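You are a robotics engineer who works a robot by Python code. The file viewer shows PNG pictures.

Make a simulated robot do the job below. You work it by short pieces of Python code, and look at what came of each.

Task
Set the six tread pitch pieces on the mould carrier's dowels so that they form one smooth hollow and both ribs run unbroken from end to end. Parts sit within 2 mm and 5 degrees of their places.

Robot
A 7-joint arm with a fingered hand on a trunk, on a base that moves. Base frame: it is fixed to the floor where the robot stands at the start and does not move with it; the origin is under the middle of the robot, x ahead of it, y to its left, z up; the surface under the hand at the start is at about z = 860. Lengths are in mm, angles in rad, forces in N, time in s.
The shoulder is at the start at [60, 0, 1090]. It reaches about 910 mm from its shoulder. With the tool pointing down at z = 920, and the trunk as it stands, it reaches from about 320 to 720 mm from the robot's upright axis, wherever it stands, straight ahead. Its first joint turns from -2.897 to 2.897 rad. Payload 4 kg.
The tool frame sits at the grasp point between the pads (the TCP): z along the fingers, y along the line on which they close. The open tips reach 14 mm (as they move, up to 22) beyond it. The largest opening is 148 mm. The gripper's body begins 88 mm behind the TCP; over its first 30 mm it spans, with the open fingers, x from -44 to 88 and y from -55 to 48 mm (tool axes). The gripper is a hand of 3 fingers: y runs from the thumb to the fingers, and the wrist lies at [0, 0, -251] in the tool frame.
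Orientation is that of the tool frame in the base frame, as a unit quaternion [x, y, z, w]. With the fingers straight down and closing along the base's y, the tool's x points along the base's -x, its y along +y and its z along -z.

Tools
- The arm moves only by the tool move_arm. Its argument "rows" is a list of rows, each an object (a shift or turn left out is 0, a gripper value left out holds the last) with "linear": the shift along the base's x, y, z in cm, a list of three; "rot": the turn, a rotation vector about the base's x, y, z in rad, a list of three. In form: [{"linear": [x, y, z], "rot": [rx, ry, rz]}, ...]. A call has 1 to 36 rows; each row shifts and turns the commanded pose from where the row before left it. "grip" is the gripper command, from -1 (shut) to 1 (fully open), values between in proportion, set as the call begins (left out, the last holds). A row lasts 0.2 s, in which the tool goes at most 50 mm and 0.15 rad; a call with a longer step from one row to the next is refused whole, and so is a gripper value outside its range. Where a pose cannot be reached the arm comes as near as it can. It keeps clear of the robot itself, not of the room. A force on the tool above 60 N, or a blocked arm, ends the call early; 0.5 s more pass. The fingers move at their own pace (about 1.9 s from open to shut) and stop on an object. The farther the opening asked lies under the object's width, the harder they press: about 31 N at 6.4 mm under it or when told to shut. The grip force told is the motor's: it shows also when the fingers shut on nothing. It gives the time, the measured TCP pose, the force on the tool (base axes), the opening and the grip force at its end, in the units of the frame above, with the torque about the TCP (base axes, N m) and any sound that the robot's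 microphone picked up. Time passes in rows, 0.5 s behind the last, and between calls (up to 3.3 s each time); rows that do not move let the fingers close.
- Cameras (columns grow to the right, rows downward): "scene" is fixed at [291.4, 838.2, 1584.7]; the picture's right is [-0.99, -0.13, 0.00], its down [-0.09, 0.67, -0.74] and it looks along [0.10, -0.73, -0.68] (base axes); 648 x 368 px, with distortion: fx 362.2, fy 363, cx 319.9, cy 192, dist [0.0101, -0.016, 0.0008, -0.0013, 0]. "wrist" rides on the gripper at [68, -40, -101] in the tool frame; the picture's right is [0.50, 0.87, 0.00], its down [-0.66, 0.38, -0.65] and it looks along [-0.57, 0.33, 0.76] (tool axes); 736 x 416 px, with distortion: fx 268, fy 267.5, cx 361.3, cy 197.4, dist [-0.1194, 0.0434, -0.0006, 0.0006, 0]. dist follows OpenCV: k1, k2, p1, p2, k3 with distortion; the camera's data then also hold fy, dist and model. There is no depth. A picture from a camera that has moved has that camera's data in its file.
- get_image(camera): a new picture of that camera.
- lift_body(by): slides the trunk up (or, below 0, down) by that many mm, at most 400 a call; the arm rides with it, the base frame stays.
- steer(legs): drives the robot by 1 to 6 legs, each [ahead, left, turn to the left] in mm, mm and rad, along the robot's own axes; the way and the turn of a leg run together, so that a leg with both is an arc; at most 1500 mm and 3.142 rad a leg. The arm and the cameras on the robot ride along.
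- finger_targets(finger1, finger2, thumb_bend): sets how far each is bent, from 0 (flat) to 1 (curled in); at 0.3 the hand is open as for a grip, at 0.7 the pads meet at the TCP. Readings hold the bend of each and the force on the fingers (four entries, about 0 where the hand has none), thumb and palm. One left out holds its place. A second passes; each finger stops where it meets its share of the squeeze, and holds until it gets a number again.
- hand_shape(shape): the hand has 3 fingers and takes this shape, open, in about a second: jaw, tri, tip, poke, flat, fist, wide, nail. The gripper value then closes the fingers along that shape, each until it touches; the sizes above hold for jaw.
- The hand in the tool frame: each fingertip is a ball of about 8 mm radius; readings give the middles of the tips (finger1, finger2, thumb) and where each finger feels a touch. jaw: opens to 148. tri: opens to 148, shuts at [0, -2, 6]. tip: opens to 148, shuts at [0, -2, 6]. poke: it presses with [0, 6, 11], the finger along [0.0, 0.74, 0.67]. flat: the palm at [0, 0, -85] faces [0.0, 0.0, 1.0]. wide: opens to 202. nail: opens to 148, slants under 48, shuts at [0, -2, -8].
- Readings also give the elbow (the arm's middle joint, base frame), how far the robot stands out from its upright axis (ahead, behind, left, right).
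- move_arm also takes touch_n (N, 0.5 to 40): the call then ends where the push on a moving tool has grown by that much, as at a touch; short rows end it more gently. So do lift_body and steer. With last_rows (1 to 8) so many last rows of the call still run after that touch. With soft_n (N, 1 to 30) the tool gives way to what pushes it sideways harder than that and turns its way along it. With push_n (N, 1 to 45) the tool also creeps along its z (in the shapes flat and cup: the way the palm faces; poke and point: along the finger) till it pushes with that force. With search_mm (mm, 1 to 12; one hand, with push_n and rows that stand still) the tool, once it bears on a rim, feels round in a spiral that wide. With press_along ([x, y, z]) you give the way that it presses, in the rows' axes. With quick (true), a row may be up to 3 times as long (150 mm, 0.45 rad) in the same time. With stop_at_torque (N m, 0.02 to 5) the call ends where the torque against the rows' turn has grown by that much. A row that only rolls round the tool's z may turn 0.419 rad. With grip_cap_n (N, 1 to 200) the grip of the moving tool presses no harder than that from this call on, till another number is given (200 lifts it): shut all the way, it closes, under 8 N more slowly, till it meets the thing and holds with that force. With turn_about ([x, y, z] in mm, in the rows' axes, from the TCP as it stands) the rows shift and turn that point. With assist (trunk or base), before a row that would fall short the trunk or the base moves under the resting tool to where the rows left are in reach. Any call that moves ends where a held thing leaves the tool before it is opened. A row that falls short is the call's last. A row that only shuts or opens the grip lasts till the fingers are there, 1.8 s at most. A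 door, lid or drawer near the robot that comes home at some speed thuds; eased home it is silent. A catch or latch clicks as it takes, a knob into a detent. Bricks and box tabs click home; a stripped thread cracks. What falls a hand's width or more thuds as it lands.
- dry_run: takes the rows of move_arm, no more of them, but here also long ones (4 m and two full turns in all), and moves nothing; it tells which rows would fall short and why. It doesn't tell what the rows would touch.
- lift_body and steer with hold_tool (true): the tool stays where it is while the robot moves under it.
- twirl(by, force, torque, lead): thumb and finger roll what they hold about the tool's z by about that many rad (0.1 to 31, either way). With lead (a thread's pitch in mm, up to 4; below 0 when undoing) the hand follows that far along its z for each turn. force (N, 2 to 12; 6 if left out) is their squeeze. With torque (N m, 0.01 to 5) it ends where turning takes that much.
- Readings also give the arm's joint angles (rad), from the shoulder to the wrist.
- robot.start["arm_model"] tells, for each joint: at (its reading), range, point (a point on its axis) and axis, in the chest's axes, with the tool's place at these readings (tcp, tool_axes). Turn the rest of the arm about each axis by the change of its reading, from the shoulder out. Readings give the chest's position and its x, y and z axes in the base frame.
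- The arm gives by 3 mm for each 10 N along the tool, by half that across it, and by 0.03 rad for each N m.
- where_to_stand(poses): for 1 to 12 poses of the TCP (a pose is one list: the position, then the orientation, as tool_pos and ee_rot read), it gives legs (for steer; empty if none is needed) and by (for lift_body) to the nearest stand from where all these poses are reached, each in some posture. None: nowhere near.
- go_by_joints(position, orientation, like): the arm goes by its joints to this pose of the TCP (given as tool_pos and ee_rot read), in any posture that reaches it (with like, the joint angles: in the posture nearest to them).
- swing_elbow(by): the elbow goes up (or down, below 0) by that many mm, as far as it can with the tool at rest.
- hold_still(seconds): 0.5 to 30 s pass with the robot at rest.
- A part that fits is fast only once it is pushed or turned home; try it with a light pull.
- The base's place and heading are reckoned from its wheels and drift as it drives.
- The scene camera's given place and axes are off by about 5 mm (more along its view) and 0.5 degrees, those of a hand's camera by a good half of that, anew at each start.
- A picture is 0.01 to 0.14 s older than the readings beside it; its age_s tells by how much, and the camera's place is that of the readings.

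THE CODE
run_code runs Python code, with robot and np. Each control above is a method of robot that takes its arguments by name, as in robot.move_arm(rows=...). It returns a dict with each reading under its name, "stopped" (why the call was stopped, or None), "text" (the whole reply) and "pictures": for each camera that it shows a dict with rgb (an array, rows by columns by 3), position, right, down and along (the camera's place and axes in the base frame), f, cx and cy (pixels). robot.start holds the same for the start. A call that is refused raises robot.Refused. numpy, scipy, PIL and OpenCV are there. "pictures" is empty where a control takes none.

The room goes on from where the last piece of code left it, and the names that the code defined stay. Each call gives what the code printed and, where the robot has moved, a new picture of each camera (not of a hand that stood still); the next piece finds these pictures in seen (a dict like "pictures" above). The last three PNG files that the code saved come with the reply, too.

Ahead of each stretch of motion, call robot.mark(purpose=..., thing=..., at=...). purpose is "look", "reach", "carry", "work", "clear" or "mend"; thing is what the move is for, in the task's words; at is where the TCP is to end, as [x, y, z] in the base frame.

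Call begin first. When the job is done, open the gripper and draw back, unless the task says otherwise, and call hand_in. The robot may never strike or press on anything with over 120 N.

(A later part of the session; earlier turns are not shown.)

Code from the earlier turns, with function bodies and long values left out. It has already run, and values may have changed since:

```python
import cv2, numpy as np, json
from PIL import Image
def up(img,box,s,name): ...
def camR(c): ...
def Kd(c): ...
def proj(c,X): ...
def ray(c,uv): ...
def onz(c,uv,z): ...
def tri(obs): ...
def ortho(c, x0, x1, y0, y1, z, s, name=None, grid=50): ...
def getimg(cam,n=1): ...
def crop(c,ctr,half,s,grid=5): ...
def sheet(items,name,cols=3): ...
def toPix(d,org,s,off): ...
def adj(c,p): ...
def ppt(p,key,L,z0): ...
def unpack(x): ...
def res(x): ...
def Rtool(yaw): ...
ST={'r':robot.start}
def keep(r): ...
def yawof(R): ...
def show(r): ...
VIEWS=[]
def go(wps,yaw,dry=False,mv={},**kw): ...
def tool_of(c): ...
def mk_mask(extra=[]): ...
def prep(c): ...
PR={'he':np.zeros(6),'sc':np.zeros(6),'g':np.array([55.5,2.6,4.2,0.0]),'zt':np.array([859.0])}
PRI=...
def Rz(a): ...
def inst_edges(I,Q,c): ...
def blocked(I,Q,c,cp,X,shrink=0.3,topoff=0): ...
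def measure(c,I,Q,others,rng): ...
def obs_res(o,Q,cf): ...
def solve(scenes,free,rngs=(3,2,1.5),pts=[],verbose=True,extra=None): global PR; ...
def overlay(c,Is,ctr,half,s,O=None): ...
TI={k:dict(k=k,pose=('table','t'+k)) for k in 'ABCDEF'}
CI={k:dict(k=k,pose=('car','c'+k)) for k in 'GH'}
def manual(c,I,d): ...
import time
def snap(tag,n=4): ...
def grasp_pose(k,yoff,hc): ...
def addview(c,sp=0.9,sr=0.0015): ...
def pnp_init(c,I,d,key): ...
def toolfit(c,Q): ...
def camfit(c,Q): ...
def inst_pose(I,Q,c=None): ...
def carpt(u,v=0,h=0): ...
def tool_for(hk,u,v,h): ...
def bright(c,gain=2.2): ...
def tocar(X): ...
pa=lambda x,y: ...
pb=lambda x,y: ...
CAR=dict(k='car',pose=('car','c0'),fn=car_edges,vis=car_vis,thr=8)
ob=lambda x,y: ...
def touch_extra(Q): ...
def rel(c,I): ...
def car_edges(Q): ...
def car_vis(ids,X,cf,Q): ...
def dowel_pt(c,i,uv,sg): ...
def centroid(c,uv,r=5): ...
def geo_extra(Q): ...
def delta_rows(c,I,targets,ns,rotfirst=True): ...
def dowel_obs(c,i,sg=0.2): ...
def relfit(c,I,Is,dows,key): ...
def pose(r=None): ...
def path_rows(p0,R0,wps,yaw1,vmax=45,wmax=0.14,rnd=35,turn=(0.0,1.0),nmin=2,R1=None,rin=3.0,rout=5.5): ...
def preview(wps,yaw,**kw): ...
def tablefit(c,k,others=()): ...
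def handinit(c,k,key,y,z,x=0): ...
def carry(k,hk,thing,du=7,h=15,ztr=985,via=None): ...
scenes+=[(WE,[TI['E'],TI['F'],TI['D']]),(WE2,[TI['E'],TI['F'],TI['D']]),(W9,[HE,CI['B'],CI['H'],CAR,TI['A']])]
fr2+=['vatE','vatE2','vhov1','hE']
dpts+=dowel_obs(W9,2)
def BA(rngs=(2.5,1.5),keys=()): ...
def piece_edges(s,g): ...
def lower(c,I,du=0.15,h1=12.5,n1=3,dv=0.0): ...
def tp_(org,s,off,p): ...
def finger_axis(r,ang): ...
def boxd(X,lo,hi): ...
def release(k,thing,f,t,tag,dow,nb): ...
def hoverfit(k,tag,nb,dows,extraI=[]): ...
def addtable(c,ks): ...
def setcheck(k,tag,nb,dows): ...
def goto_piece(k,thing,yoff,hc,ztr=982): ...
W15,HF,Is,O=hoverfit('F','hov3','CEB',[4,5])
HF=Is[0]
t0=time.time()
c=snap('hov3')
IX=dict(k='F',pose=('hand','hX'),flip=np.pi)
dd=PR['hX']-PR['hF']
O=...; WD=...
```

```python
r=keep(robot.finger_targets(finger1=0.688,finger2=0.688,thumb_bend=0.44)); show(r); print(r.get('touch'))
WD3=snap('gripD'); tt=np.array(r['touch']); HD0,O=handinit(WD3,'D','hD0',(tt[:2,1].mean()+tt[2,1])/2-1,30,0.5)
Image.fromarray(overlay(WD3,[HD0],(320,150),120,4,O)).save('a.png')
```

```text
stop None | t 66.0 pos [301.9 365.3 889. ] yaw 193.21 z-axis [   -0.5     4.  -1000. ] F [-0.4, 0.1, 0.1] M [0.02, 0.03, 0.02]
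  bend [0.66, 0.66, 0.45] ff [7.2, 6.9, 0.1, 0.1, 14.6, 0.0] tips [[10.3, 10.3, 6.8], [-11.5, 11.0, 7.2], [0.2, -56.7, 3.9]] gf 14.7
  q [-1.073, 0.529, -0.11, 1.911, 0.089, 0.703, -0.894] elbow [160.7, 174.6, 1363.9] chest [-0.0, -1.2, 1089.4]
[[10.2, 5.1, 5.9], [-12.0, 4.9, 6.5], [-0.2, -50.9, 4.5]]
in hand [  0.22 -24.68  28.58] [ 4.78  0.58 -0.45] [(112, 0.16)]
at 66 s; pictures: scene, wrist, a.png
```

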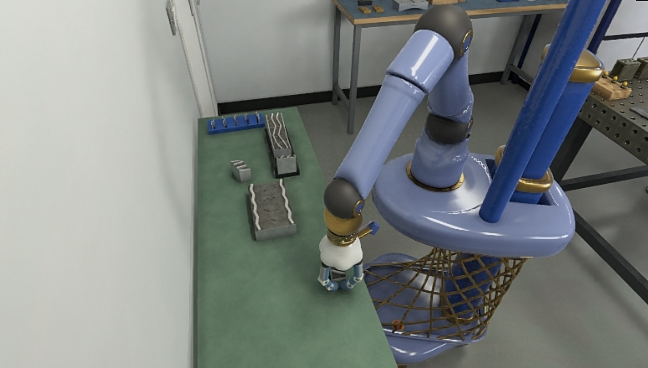

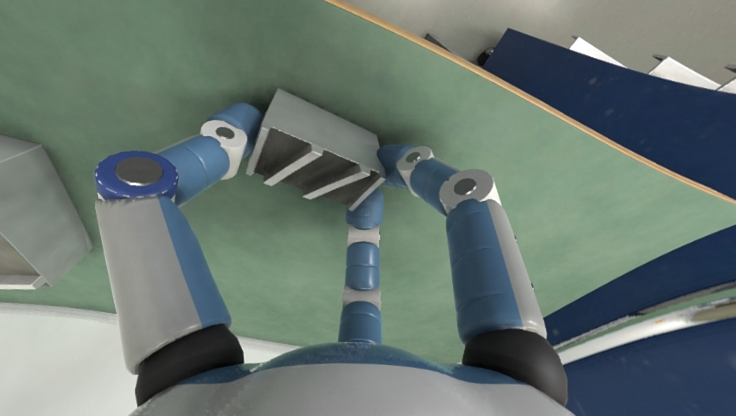

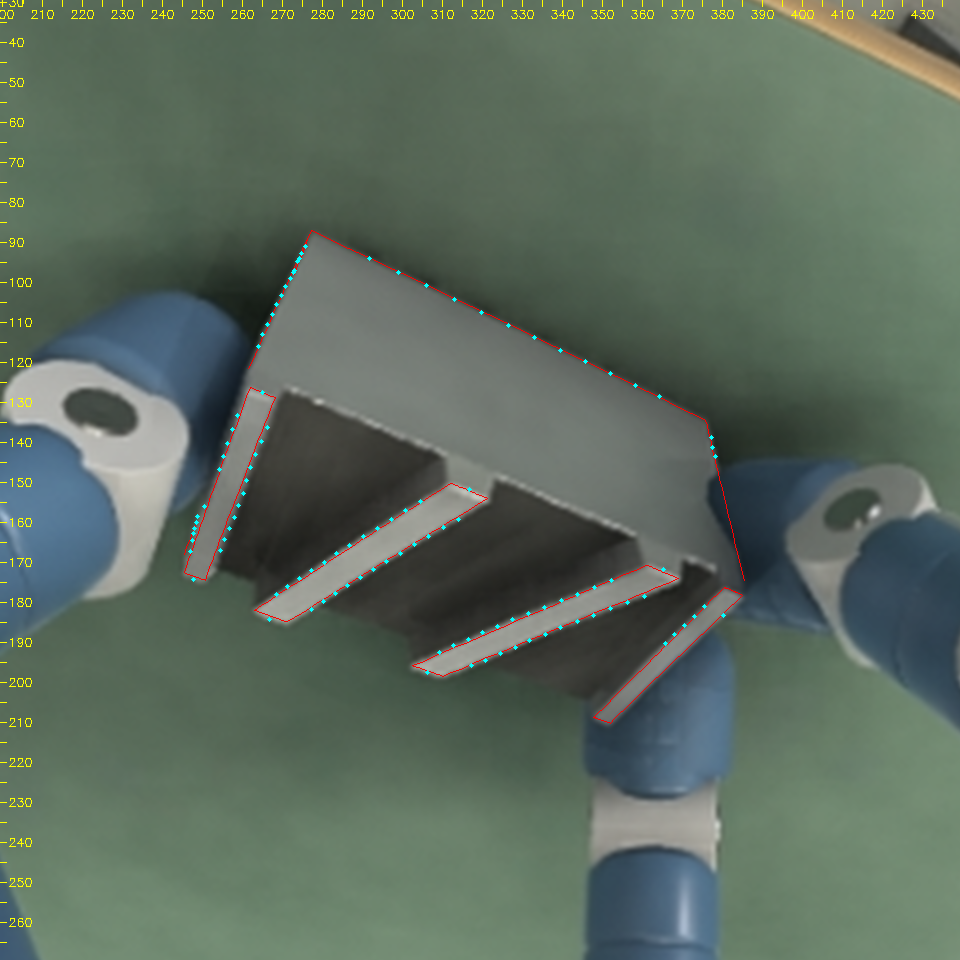

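```python
PR['hD0']=np.array([0.3,-27.2,29.3,np.radians(1.5),0,0]); PRI['hD0']=(PR['hD0'].copy(),PRI['hD0'][1])
r=carry('D','hD0','fifth tread pitch piece',du=6.5,h=15.5,ztr=992,via=2)
def hoverfit2(k,tag,nb,dows,z):
    c=snap(tag); addview(c,1.2,0.002); key='h'+k
    tt=np.array(ST['r']['touch']); y=(tt[:2,1].mean()+tt[2,1])/2-0.6
    I,O=handinit(c,k,key,y,z,PR[key+'0'][0])
    Is=[I]+[CI[j] for j in nb]+[CAR]
    O=relfit(c,I,Is,dows,key)
    return c,I,Is,O
W18,HD,Is,O=hoverfit2('D','hov4','FCEG',[5],29.3)
Image.fromarray(overlay(W18,Is,(360,150),180,3,O)).save('a.png')
```

```text
[[303, 365, 903, 193], [303, 365, 932, 192], [305, 361, 974, 185], [323, 330, 992, 178], [345, 292, 992, 172], [366, 255, 992, 165], [387, 217, 992, 158], [408, 180, 992, 151], [429, 143, 992, 144], [450, 105, 992, 137], [472, 68, 992, 130], [493, 31, 992, 124], [514, -7, 992, 117], [532, -39, 984, 111], [537, -48, 958, 111], [538, -49, 937, 111], [538, -49, 925, 111], [538, -50, 919, 111]]
every row is in reach
fingertips at the last pose, as now bent (base frame): [[544.0, -36.0, 912.0], [552.0, -56.0, 913.0], [485.0, -69.0, 914.0]]
stop None | t 70.1 pos [537.5 -49.  918.9] yaw 110.61 z-axis [  22.8    1.3 -999.7] F [0.4, -0.7, -2.1] M [0.03, -0.03, -0.04]
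  bend [0.67, 0.68, 0.44] ff [9.3, 9.2, 0.0, 0.0, 18.5, 0.0] tips [[11.7, 7.0, 6.0], [-10.1, 7.1, 5.8], [0.3, -59.1, 7.1]] gf 18.2
  q [-0.304, 0.621, -0.552, 1.742, 0.417, 0.873, -0.791] elbow [277.1, 45.8, 1345.3] chest [0.1, -1.4, 1089.6]
in hand [  0.3  -26.66  30.1 ] [0.6  0.54 0.08] [(94, 0.09)]
{'D': (94, 0.09), 'F': (92, 0.3), 'C': (96, 0.14), 'E': (80, 0.16), 'G': (60, 0.39), 'car': (63, 0.37)} view corr [ 0.44 -1.64 -0.32] in hand [  0.3  -26.66  30.1 ] [0.6  0.54 0.08]
held piece in carrier frame (array([61.65, -0.02, 12.7 ]), array([-0.83,  1.1 ,  0.04]))
at 70 s; pictures: scene, wrist, a.png
```

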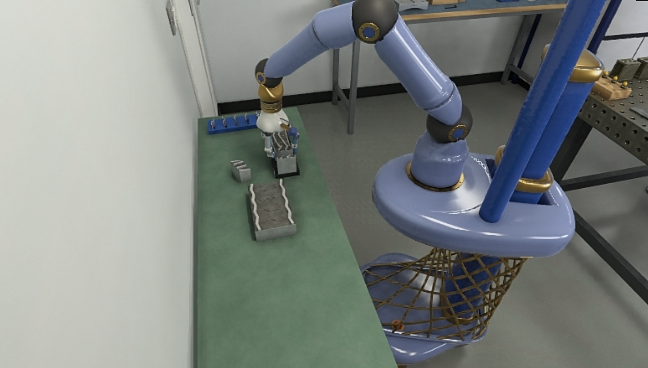

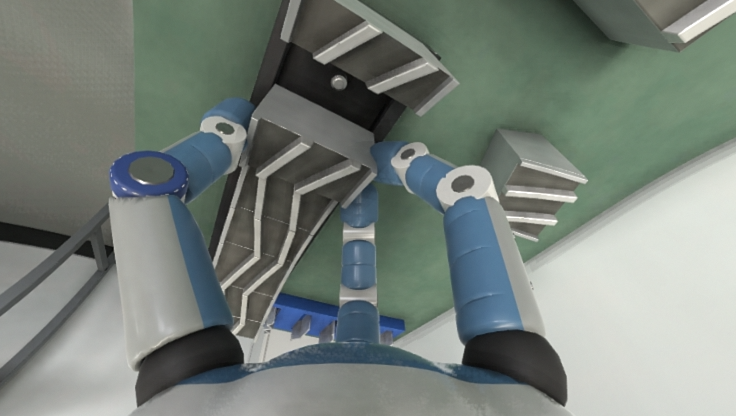

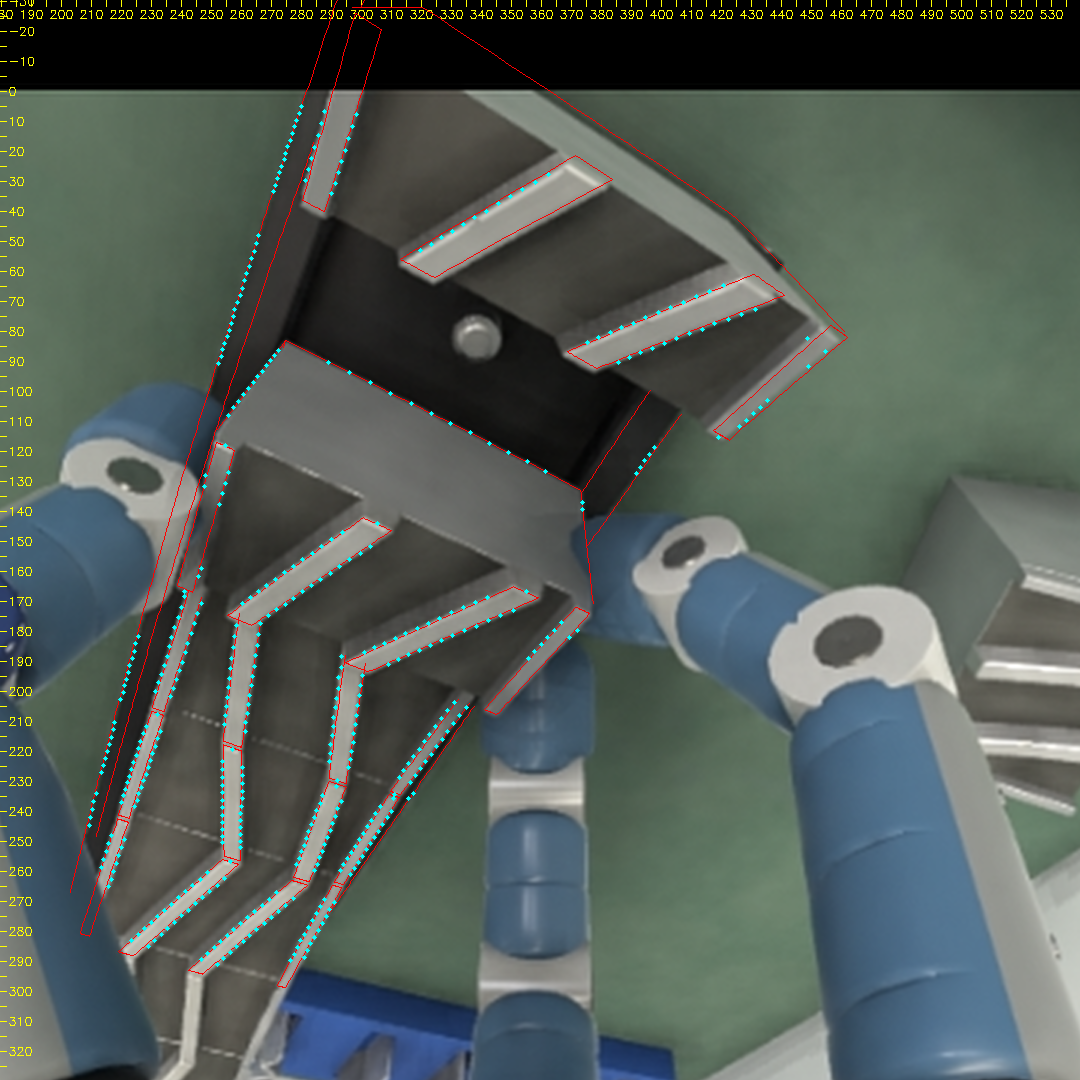

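```python
Is2=[HD]+[CI[j] for j in 'FCE']+[CAR,dict(CI['G'],occl=True)]
O=relfit(W18,HD,Is2,[5],'hD')
g=lambda x,y:np.array([180+(x+0.5)/3-0.5,-30+(y+0.5)/3-0.5])
old=PRI['sG'],PRI['cG']; PRI['sG']=(PR['sG'].copy(),np.array([0.7,1,1,1,1,1,1])); PRI['cG']=(PR['cG'].copy(),np.array([0.5,.01,.0002]))
solve([(W18,Is)],['sG','cG'],rngs=(5,3,2),pts=[manual(W18,CI['G'],{'r3a':g(315,210),'r2a':g(417,272),'r2b':g(586,173),'r1a':g(582,362),'r1b':g(760,287),'r0a':g(719,436),'r0b':g(833,333)})])
PRI['sG'],PRI['cG']=old
scenes.append((W18,Is)); fr2.extend(['vhov4','hD']); dpts.extend(dowel_obs(W18,5)); addtable(WD,'D')
t0=time.time(); O=BA(rngs=(2,1.5),keys=['sF','sD','sA','sG','cG','tA','hD']); print(time.time()-t0); print(rel(W18,HD))
print({o['I']['k']:(len(o['ids']),round(float(np.median(np.abs(obs_res(o,PR,camfit(W18,PR))*o['sig']))),2)) for o in O if o['c'] is W18})
Image.fromarray(overlay(W18,Is,(350,120),125,5,O)).save('a.png')
```

```text
{'D': (94, 0.09), 'F': (88, 0.26), 'C': (92, 0.18), 'E': (79, 0.26), 'car': (68, 0.31)} view corr [ 1.07 -2.42 -0.07] in hand [  0.3  -26.66  30.1 ] [0.6  0.54 0.08]
held piece in carrier frame (array([60.96, -0.14, 13.11]), array([-0.47,  0.71, -0.05]))
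rms px {('hov4', 'D'): (95, 0.09), ('hov4', 'F'): (88, 0.26), ('hov4', 'C'): (96, 0.18), ('hov4', 'E'): (79, 0.26), ('hov4', 'G'): (102, 0.17), ('hov4', 'car'): (62, 0.31)}
sG [ 17.74  51.73  60.41  -6.54 -16.25  13.47   3.6 ] +- [0.096 0.198 0.185 0.106 0.112 0.074 0.072]
cG [115.4133  -0.0114   0.0001] +- [0.046 0.01  0.   ]
he [ 1.73   1.479 -1.185 -0.002  0.001  0.002]
zt [857.863]
car [ 535.922 -118.122    1.936  873.75 ]
dw [-93.59  -57.215 -18.078  21.063  57.428  91.29 ]
gap [1.072]
g [55.852  2.406  3.896  2.027  0.736]
sF [ 41.15   32.017  29.034 -16.852 -10.035   2.179  12.737]
sD [ 29.506  38.753  32.441  -5.089 -16.941  16.816   2.019]
sA [ 35.368  38.212  50.889 -16.727  -5.913   5.351  14.038]
sG [ 15.112  52.569  59.838  -7.67  -16.036  12.239   3.81 ]
cG [117.292  -0.001  -0.   ]
tA [630.593  15.169   0.776]
hD [  0.183 -26.624  29.854   0.01    0.009   0.002]
150.5797243118286
(array([61.35, -0.05, 13.25]), array([-0.66,  0.86,  0.02]))
{'D': (95, 0.08), 'F': (90, 0.15), 'C': (96, 0.12), 'E': (79, 0.15), 'G': (101, 0.15), 'car': (66, 0.24)}
at 70 s; pictures: a.png
```

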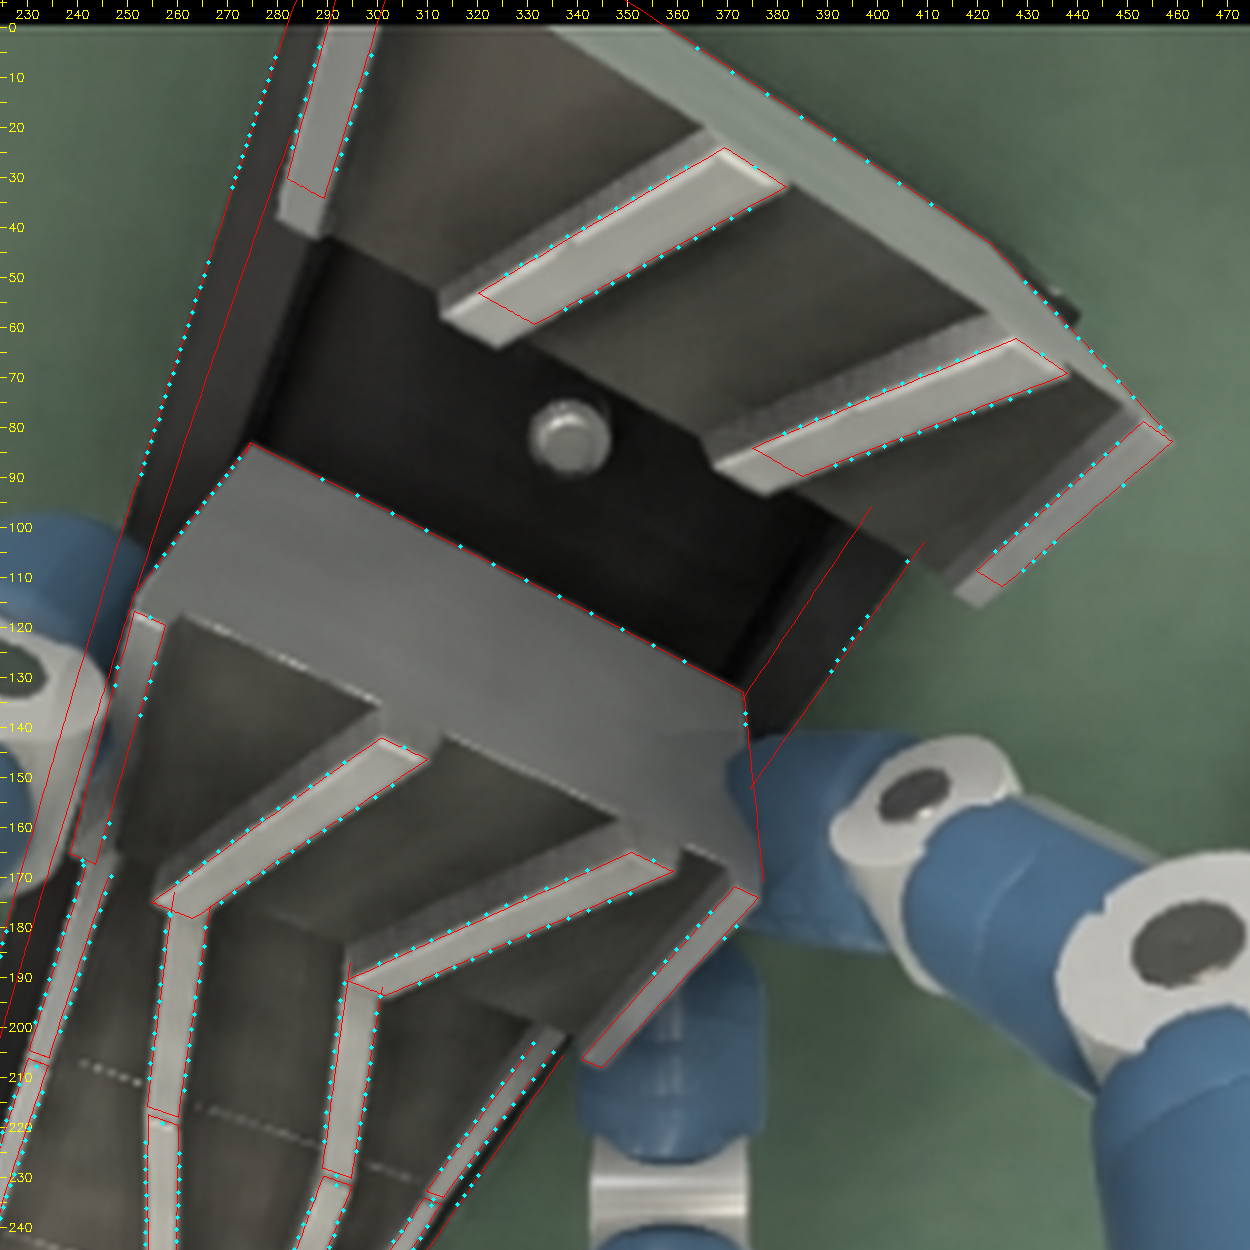

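```python
print('used',dpts[-1][2])
def centroid2(c,uv,rad):
    g=c['rgb'].astype(float).mean(-1); yy,xx=np.mgrid[0:416,0:736]
    for it in range(3):
        d=np.hypot(xx-uv[0],yy-uv[1]); bg=np.median(g[(d>rad+1.5)&(d<rad+3)]); w=np.clip((g-bg-8)/35,0,1)*(d<rad+1.8)
        uv=np.array([(w*xx).sum(),(w*yy).sum()])/w.sum()
    return uv
uv=centroid2(W18,np.array([338.8,82.2]),8); print('tight',uv)
dpts[-1]=dowel_pt(W18,5,uv,0.25)
PR['sG']=np.array([17.74,51.73,60.41,-6.0,-16.1,14.0,4.0]); PR['cG'][0]=117.0; PR['dw']=np.array([-93.109,-56.907,-17.831,21.247,57.376,90.164]); PR['gap'][0]=0.7
O=relfit(W18,HD,Is2,[],'hD')
gp=[manual(W18,CI['G'],{'r3a':g(315,210),'r2a':g(417,272),'r2b':g(586,173),'r1a':g(582,362),'r1b':g(760,287),'r0a':g(719,436),'r0b':g(833,333)})]
solve([(W18,Is)],['sG','cG','vhov4'],rngs=(3,2),pts=gp+dpts[-1:],verbose=False)
t0=time.time(); O=BA(rngs=(2,1.5),keys=['sH','sF','sD','sA','sG','cG','tA','hD']); print(time.time()-t0); print(rel(W18,HD))
print({o['I']['k']:(len(o['ids']),round(float(np.median(np.abs(obs_res(o,PR,camfit(W18,PR))*o['sig']))),2)) for o in O if o['c'] is W18})
for c,fn,uv,sg in dpts: print(c.get('tag','S'),proj(camfit(c,PR),fn(PR))-uv,end=' ')
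Image.fromarray(overlay(W18,Is,(350,120),125,5,O)).save('a.png')
```

```text
used [341.72  77.37]
tight [338.5   82.01]
{'D': (95, 0.09), 'F': (92, 0.14), 'C': (96, 0.12), 'E': (81, 0.11), 'car': (65, 0.13)} view corr [ 0.26 -0.67  0.4 ] in hand [  0.18 -26.62  29.85] [0.57 0.54 0.13]
held piece in carrier frame (array([62.45, -0.06, 13.58]), array([-0.72,  0.92, -0.03]))
he [ 1.765  1.392 -1.156 -0.003  0.001  0.002]
zt [857.855]
car [ 535.949 -118.261    1.936  873.769]
dw [-93.13  -56.952 -17.881  21.181  57.286  90.137]
gap [0.691]
g [55.85   2.409  3.897  2.025  0.729]
sH [17.625 59.928 52.034 -4.082 -9.747 14.905  7.29 ]
sF [ 41.572  32.093  28.774 -16.832  -9.992   2.149  12.936]
sD [ 29.255  38.753  32.599  -5.122 -16.887  16.802   2.061]
sA [ 35.099  38.19   51.061 -16.736  -5.898   5.325  14.054]
sG [ 17.694  51.819  60.145  -6.175 -15.98   13.763   3.888]
cG [117.175  -0.002  -0.   ]
tA [630.588  15.029   0.778]
hD [  0.357 -26.656  29.897   0.01    0.009   0.002]
147.85363626480103
(array([62.74, -0.07, 13.61]), array([-0.74,  0.84, -0.03]))
{'D': (95, 0.08), 'F': (92, 0.13), 'C': (96, 0.12), 'E': (81, 0.11), 'G': (108, 0.11), 'car': (65, 0.14)}
start2 [ 0.17 -0.1 ] start2 [ 0.15 -0.1 ] start2 [ 0.15 -0.11] start2 [ 0.08 -0.31] start2 [ 0.26 -0.  ] start2 [ 0.55 -0.15] S [-0.13 -0.3 ] S [-0.33  0.14] S [-0.07  0.33] S [0.02 0.32] hov0 [0.2  0.08] low0 [-0.07 -0.03] rel0 [-0.02  0.1 ] hov1 [0.02 0.12] rel1 [ 0.08 -0.04] hov2 [0.01 0.06] rel2 [0.11 0.03] hov3 [-0.21  0.07] rel3 [ 0.07 -0.04] hov4 [-0.11  0.01]
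at 70 s; pictures: a.png
```

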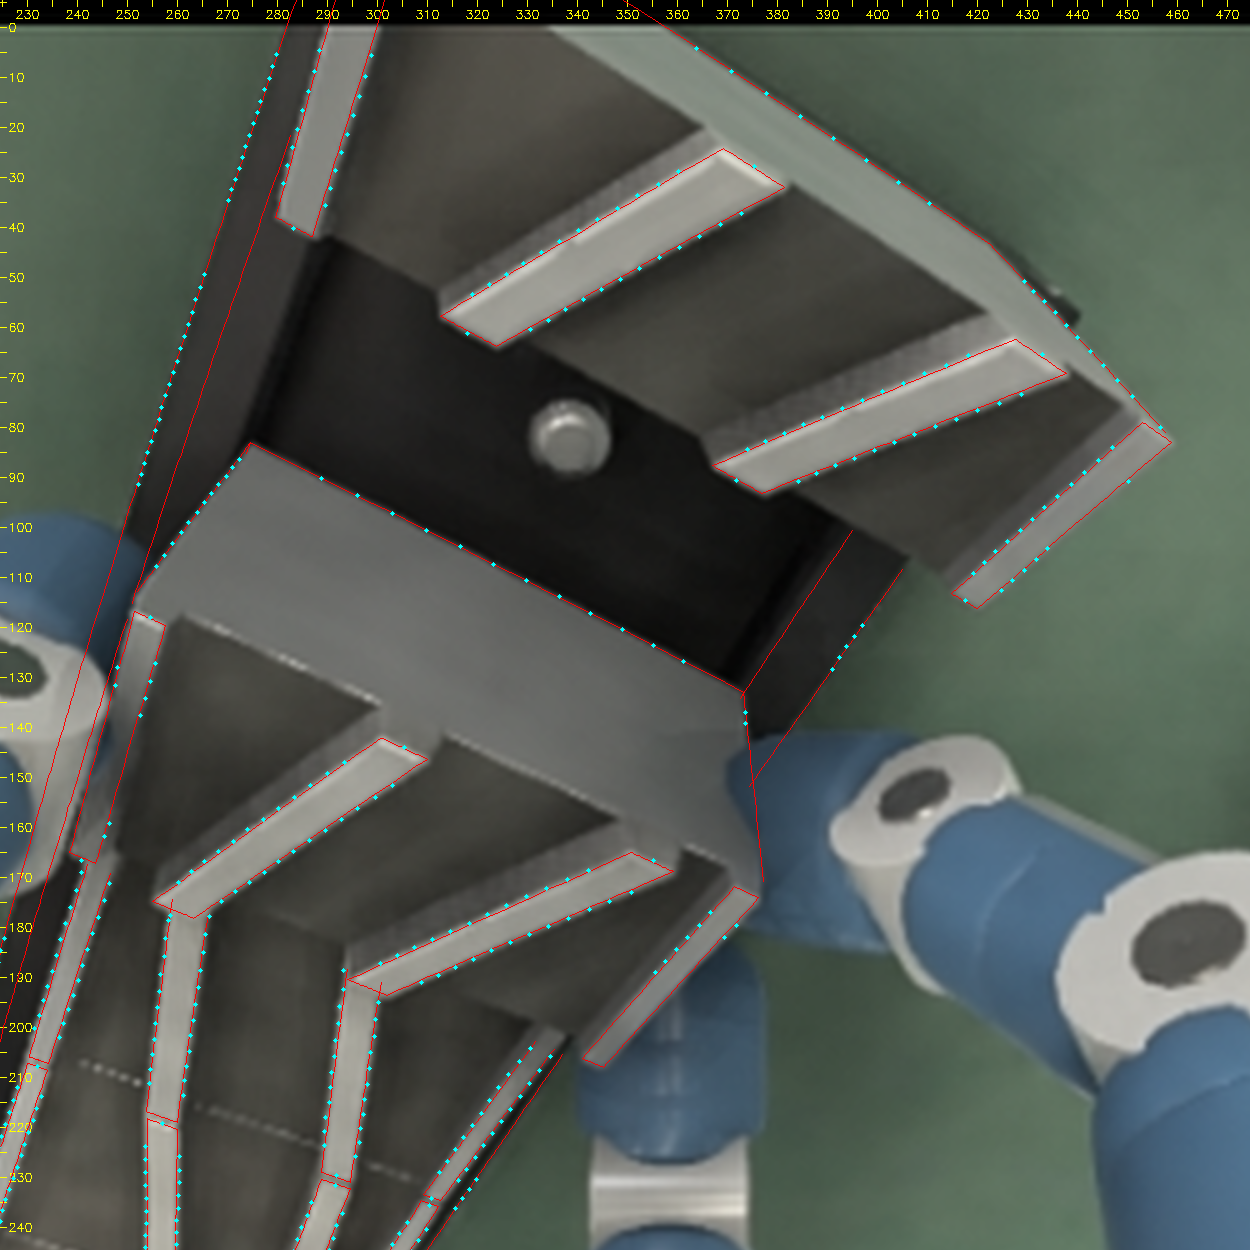

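```python
r=lower(W18,HD,du=0.1)
W19,HDs=setcheck('D','set4','FCEG',[])
```

```text
stop None | t 72.1 pos [540.  -55.1 903.9] yaw 110.68 z-axis [   6.8    9.9 -999.9] F [-0.2, -0.2, 0.5] M [0.01, 0.02, 0.04]
  bend [0.68, 0.68, 0.44] ff [9.4, 9.5, 0.0, 0.0, 18.6, 0.1] tips [[11.7, 7.0, 6.0], [-10.1, 7.1, 5.8], [0.3, -59.1, 7.1]] gf 18.6
  q [-0.271, 0.663, -0.531, 1.717, 0.431, 0.874, -0.81] elbow [286.7, 42.5, 1335.0] chest [0.1, -1.3, 1089.7]
{'D': (95, 0.11), 'F': (97, 0.12), 'C': (98, 0.11), 'E': (59, 0.1), 'G': (97, 0.16), 'car': (46, 0.11)} view corr [0.03 1.13 0.13] in hand [  0.3  -26.67  29.8 ] [0.51 0.44 0.09]
held piece in carrier frame (array([57.29, -0.21, -0.18]), array([-0.01,  0.01, -0.03]))
slot u 57.28631815355158
at 72 s; pictures: scene, wrist, a.png
```

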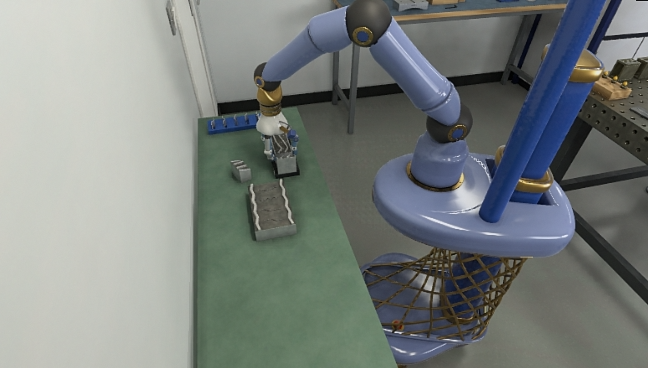

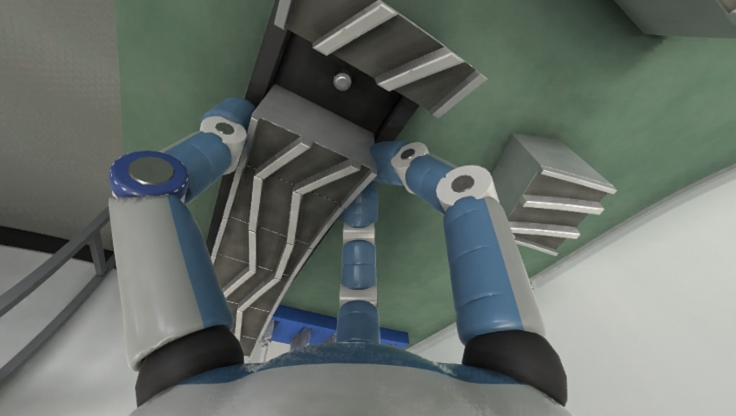

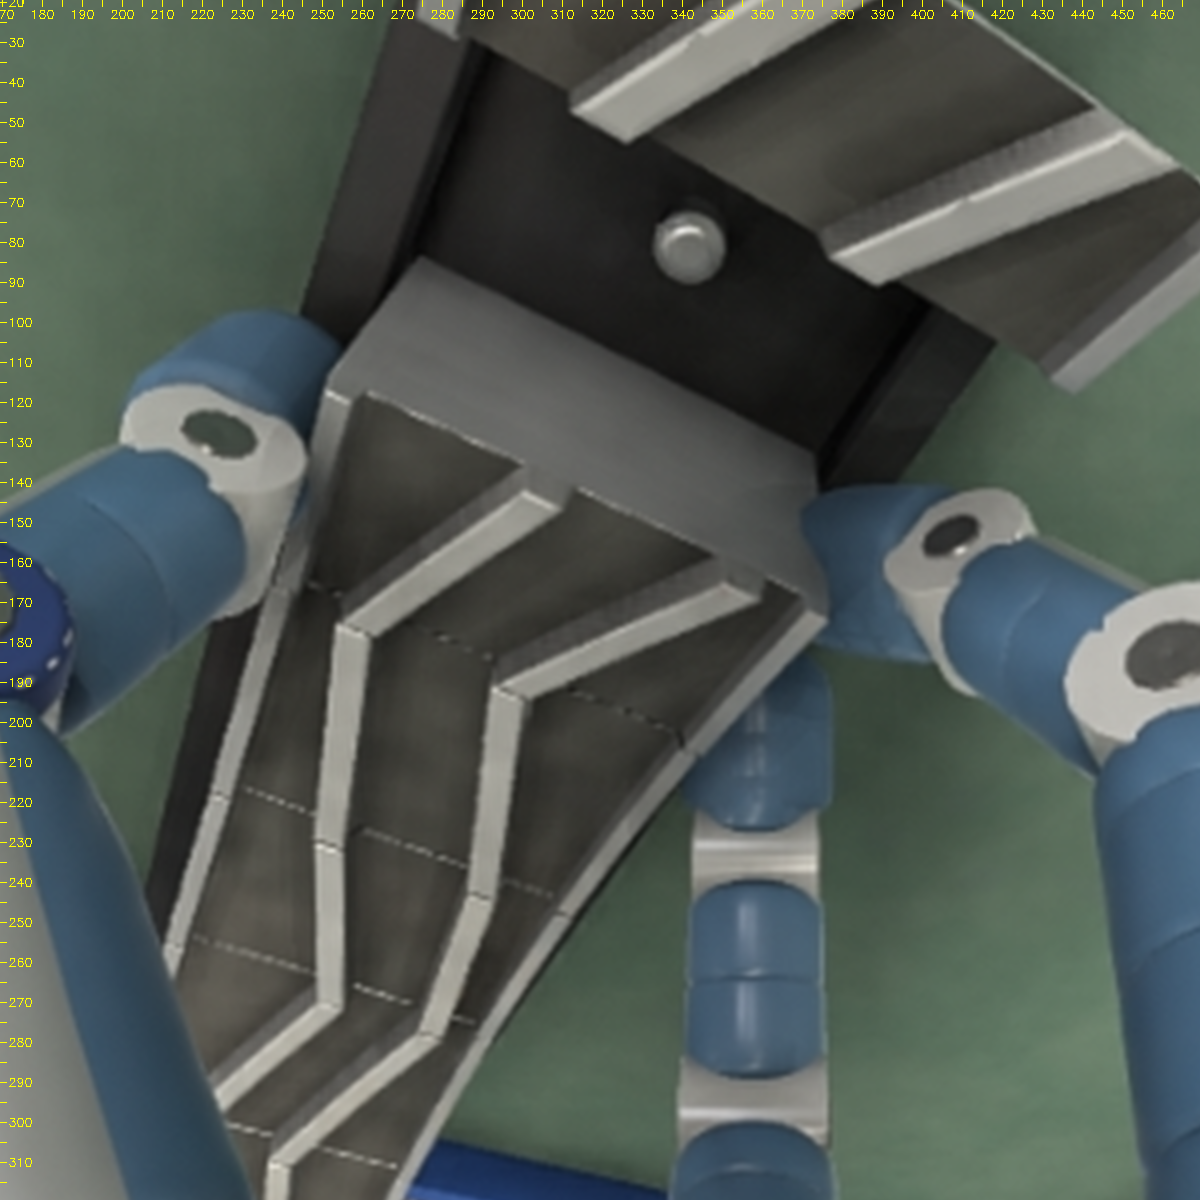

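```python
W20=release('D','fifth tread pitch piece',0.61,0.315,'rel4',[],'FCEG')
if abs(PR['cD'][1])<1.5:
    p0,R0=pose(); p,yaw=grasp_pose('A',30.5,32)
    wps=[np.r_[p0[:2],p0[2]+25]+R0[:,1]*2,np.r_[p0[:2],975]+R0[:,1]*2,np.r_[p[:2],975],p]; kw=dict(turn=(45,50),rnd=30)
    if preview(wps,yaw,**kw):
        robot.mark(purpose='reach',thing='sixth tread pitch piece',at=[float(a) for a in p])
        r=go(wps,yaw,**kw)
        WA=snap('atA'); O=tablefit(WA,'A')
        Image.fromarray(overlay(WA,[TI['A']],(320,150),120,4,O)).save('b.png')
```

```text
stop None | t 73.2 pos [540.4 -55.1 903.4] yaw 110.68 z-axis [   4.     9.4 -999.9] F [0.3, 0.8, -0.7] M [0.01, 0.0, -0.03]
  bend [0.61, 0.61, 0.32] ff [0.0, 0.1, 0.0, 0.1, 0.0, 0.0] tips [[21.0, 12.7, 5.2], [-22.4, 12.6, 6.0], [0.2, -82.8, 6.2]] gf 0.0
  q [-0.271, 0.665, -0.531, 1.717, 0.433, 0.874, -0.81] elbow [286.9, 43.7, 1336.1] chest [0.1, -1.3, 1089.6]
D seated: du,dv [0.1 0.2] yaw -0.07413694299216303 {'D': 0.11, 'F': 0.15, 'C': 0.12, 'E': 0.1, 'G': 0.14, 'car': 0.12}
[[541, -55, 909, 111], [542, -55, 921, 111], [542, -55, 940, 111], [543, -55, 959, 106], [553, -50, 973, 98], [569, -43, 975, 90], [587, -35, 975, 82], [604, -28, 975, 75], [621, -20, 975, 67], [637, -13, 973, 59], [649, -8, 960, 51], [652, -7, 942, 45], [652, -7, 925, 45], [652, -7, 913, 45], [652, -7, 904, 45], [652, -7, 898, 45], [652, -7, 896, 45]]
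every row is in reach
fingertips at the last pose, as now bent (base frame): [[675.0, 0.0, 892.0], [645.0, -31.0, 891.0], [594.0, 53.0, 891.0]]
stop None | t 76.9 pos [651.   -5.4 896.4] yaw 44.56 z-axis [    6.3     0.4 -1000. ] F [0.3, 0.1, 0.0] M [0.02, 0.02, -0.06]
  bend [0.61, 0.61, 0.32] ff [0.1, 0.0, 0.0, 0.0, 0.0, 0.0] tips [[21.0, 12.7, 5.2], [-22.4, 12.6, 6.0], [0.0, -83.6, 5.0]] gf 0.1
  q [-0.356, 1.025, -0.73, 1.157, 0.665, 1.183, 0.431] elbow [353.5, 84.6, 1239.3] chest [0.1, -1.3, 1089.0]
piece in tool frame [  0.22 -30.63  38.05] yaw diff -0.22747970563523268 corr [ 1.49  0.35 -0.01]
at 77 s; pictures: scene, wrist, b.png
```

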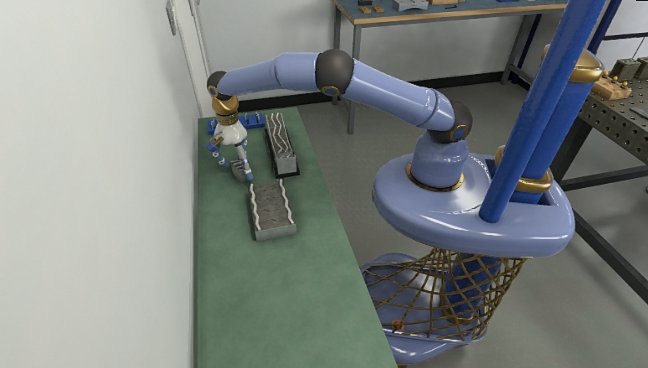

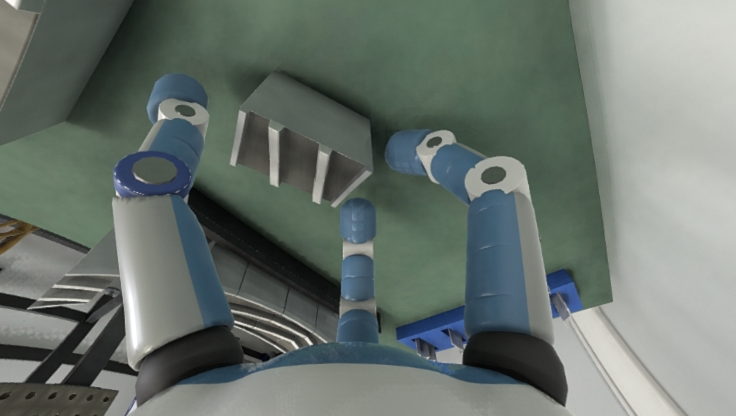

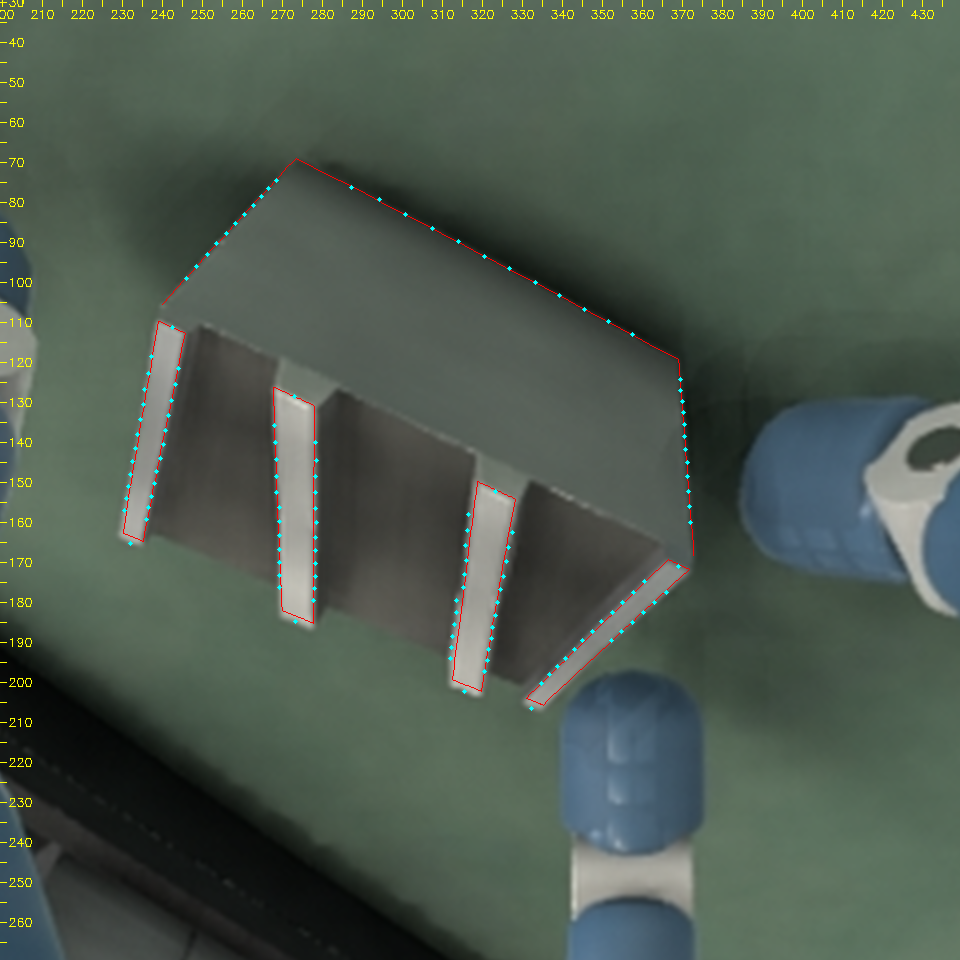

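```python
r=keep(robot.finger_targets(finger1=0.68,finger2=0.68,thumb_bend=0.445)); show(r); print(r.get('touch'))
WA3=snap('gripA'); tt=np.array(r['touch']); HA0,O=handinit(WA3,'A','hA0',(tt[:2,1].mean()+tt[2,1])/2-1,37.5,0.2)
Image.fromarray(overlay(WA3,[HA0],(320,150),120,4,O)).save('a.png')
```

```text
stop None | t 78.2 pos [651.   -5.2 896.5] yaw 44.67 z-axis [    6.3     0.4 -1000. ] F [-0.3, 0.6, 0.1] M [-0.03, -0.02, 0.0]
  bend [0.66, 0.66, 0.45] ff [6.9, 6.8, 0.0, 0.0, 14.2, 0.0] tips [[9.5, 9.2, 6.7], [-11.3, 9.3, 7.3], [-0.1, -58.0, 3.5]] gf 14.2
  q [-0.358, 1.023, -0.73, 1.157, 0.665, 1.182, 0.431] elbow [351.4, 82.4, 1245.4] chest [0.1, -1.3, 1089.0]
[[9.6, 3.5, 6.6], [-11.4, 3.6, 5.3], [0.2, -52.3, 4.5]]
in hand [  0.27 -26.89  35.31] [ 5.68  0.43 -0.29] [(113, 0.15)]
at 78 s; pictures: scene, wrist, a.png
```

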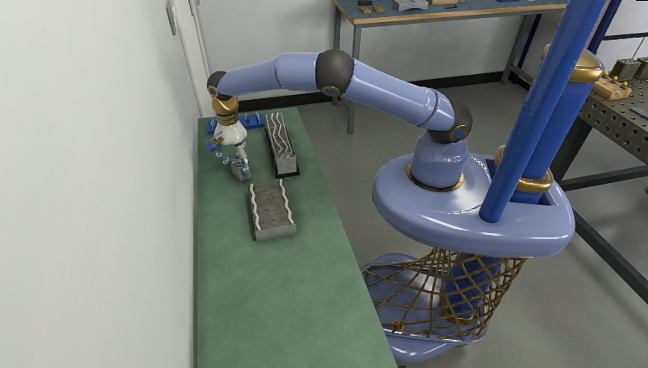

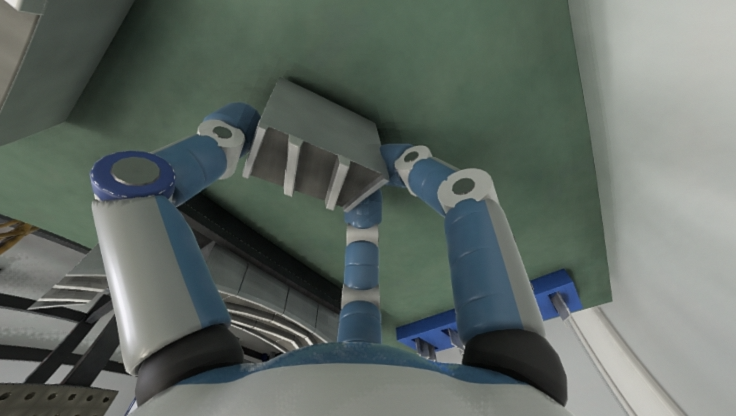

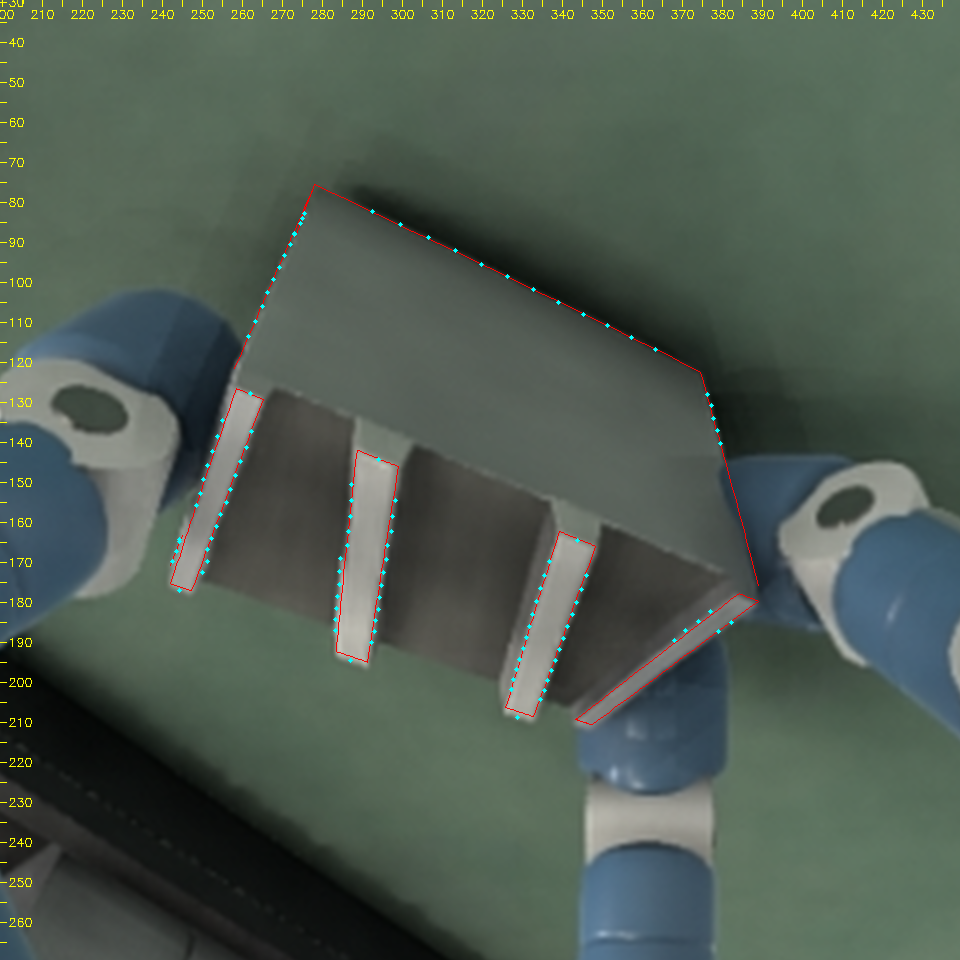

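```python
PR['hA0']=np.array([0.3,-27.8,36.5,np.radians(1.5),np.radians(0.4),0]); PRI['hA0']=(PR['hA0'].copy(),PRI['hA0'][1])
p0,_=pose(); u=PR['dw'][5]
ph,Rh=tool_for('hA0',u-5,0,50); mid=ph.copy(); mid[2]=988
wps=[np.r_[p0[:2],988],mid,ph]; kw=dict(R1=Rh,turn=(35,50),rnd=35,rout=4.5)
if preview(wps,yawof(Rh),**kw):
    robot.mark(purpose='carry',thing='sixth tread pitch piece',at=[float(a) for a in tool_for('hA0',u,0,0)[0]])
    r=go(wps,yawof(Rh),**kw)
    W21,HA,Is,O=hoverfit2('A','hov5','DFCEG',[],36.5)
    Image.fromarray(overlay(W21,Is,(320,160),150,4,O)).save('a.png')
```

```text
[[650, -7, 901, 45], [650, -7, 912, 45], [650, -7, 928, 45], [650, -7, 944, 51], [650, -7, 960, 58], [645, -8, 974, 66], [634, -10, 985, 74], [619, -13, 988, 81], [603, -16, 988, 89], [587, -19, 988, 97], [572, -22, 988, 104], [556, -25, 988, 111], [541, -28, 988, 111], [531, -30, 979, 111], [531, -30, 970, 111], [531, -30, 964, 111], [531, -30, 961, 111]]
every row is in reach
fingertips at the last pose, as now bent (base frame): [[538.0, -16.0, 955.0], [545.0, -35.0, 955.0], [479.0, -49.0, 956.0]]
stop None | t 82.1 pos [532.2 -29.6 960.5] yaw 110.78 z-axis [  19.6   10.8 -999.8] F [0.2, -0.1, -2.8] M [0.04, -0.06, -0.02]
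  bend [0.67, 0.68, 0.44] ff [9.3, 8.5, 0.0, 0.0, 17.8, 0.0] tips [[10.6, 8.4, 6.6], [-9.9, 8.0, 5.4], [0.3, -59.6, 6.4]] gf 17.2
  q [-0.37, 0.538, -0.583, 1.728, 0.37, 0.967, -0.721] elbow [249.9, 51.7, 1362.6] chest [0.2, -1.3, 1089.1]
in hand [  0.1  -26.57  37.11] [1.18 1.44 0.49] [(98, 0.14)]
{'A': (98, 0.14), 'F': (42, 0.14), 'C': (82, 0.14), 'E': (96, 0.08), 'G': (120, 0.14), 'car': (78, 0.1)} view corr [ 0.38 -1.37 -0.04] in hand [  0.1  -26.57  37.11] [1.18 1.44 0.49]
held piece in carrier frame (array([84.32, -2.81, 48.89]), array([-0.12,  1.05,  0.51]))
at 82 s; pictures: scene, wrist, a.png
```

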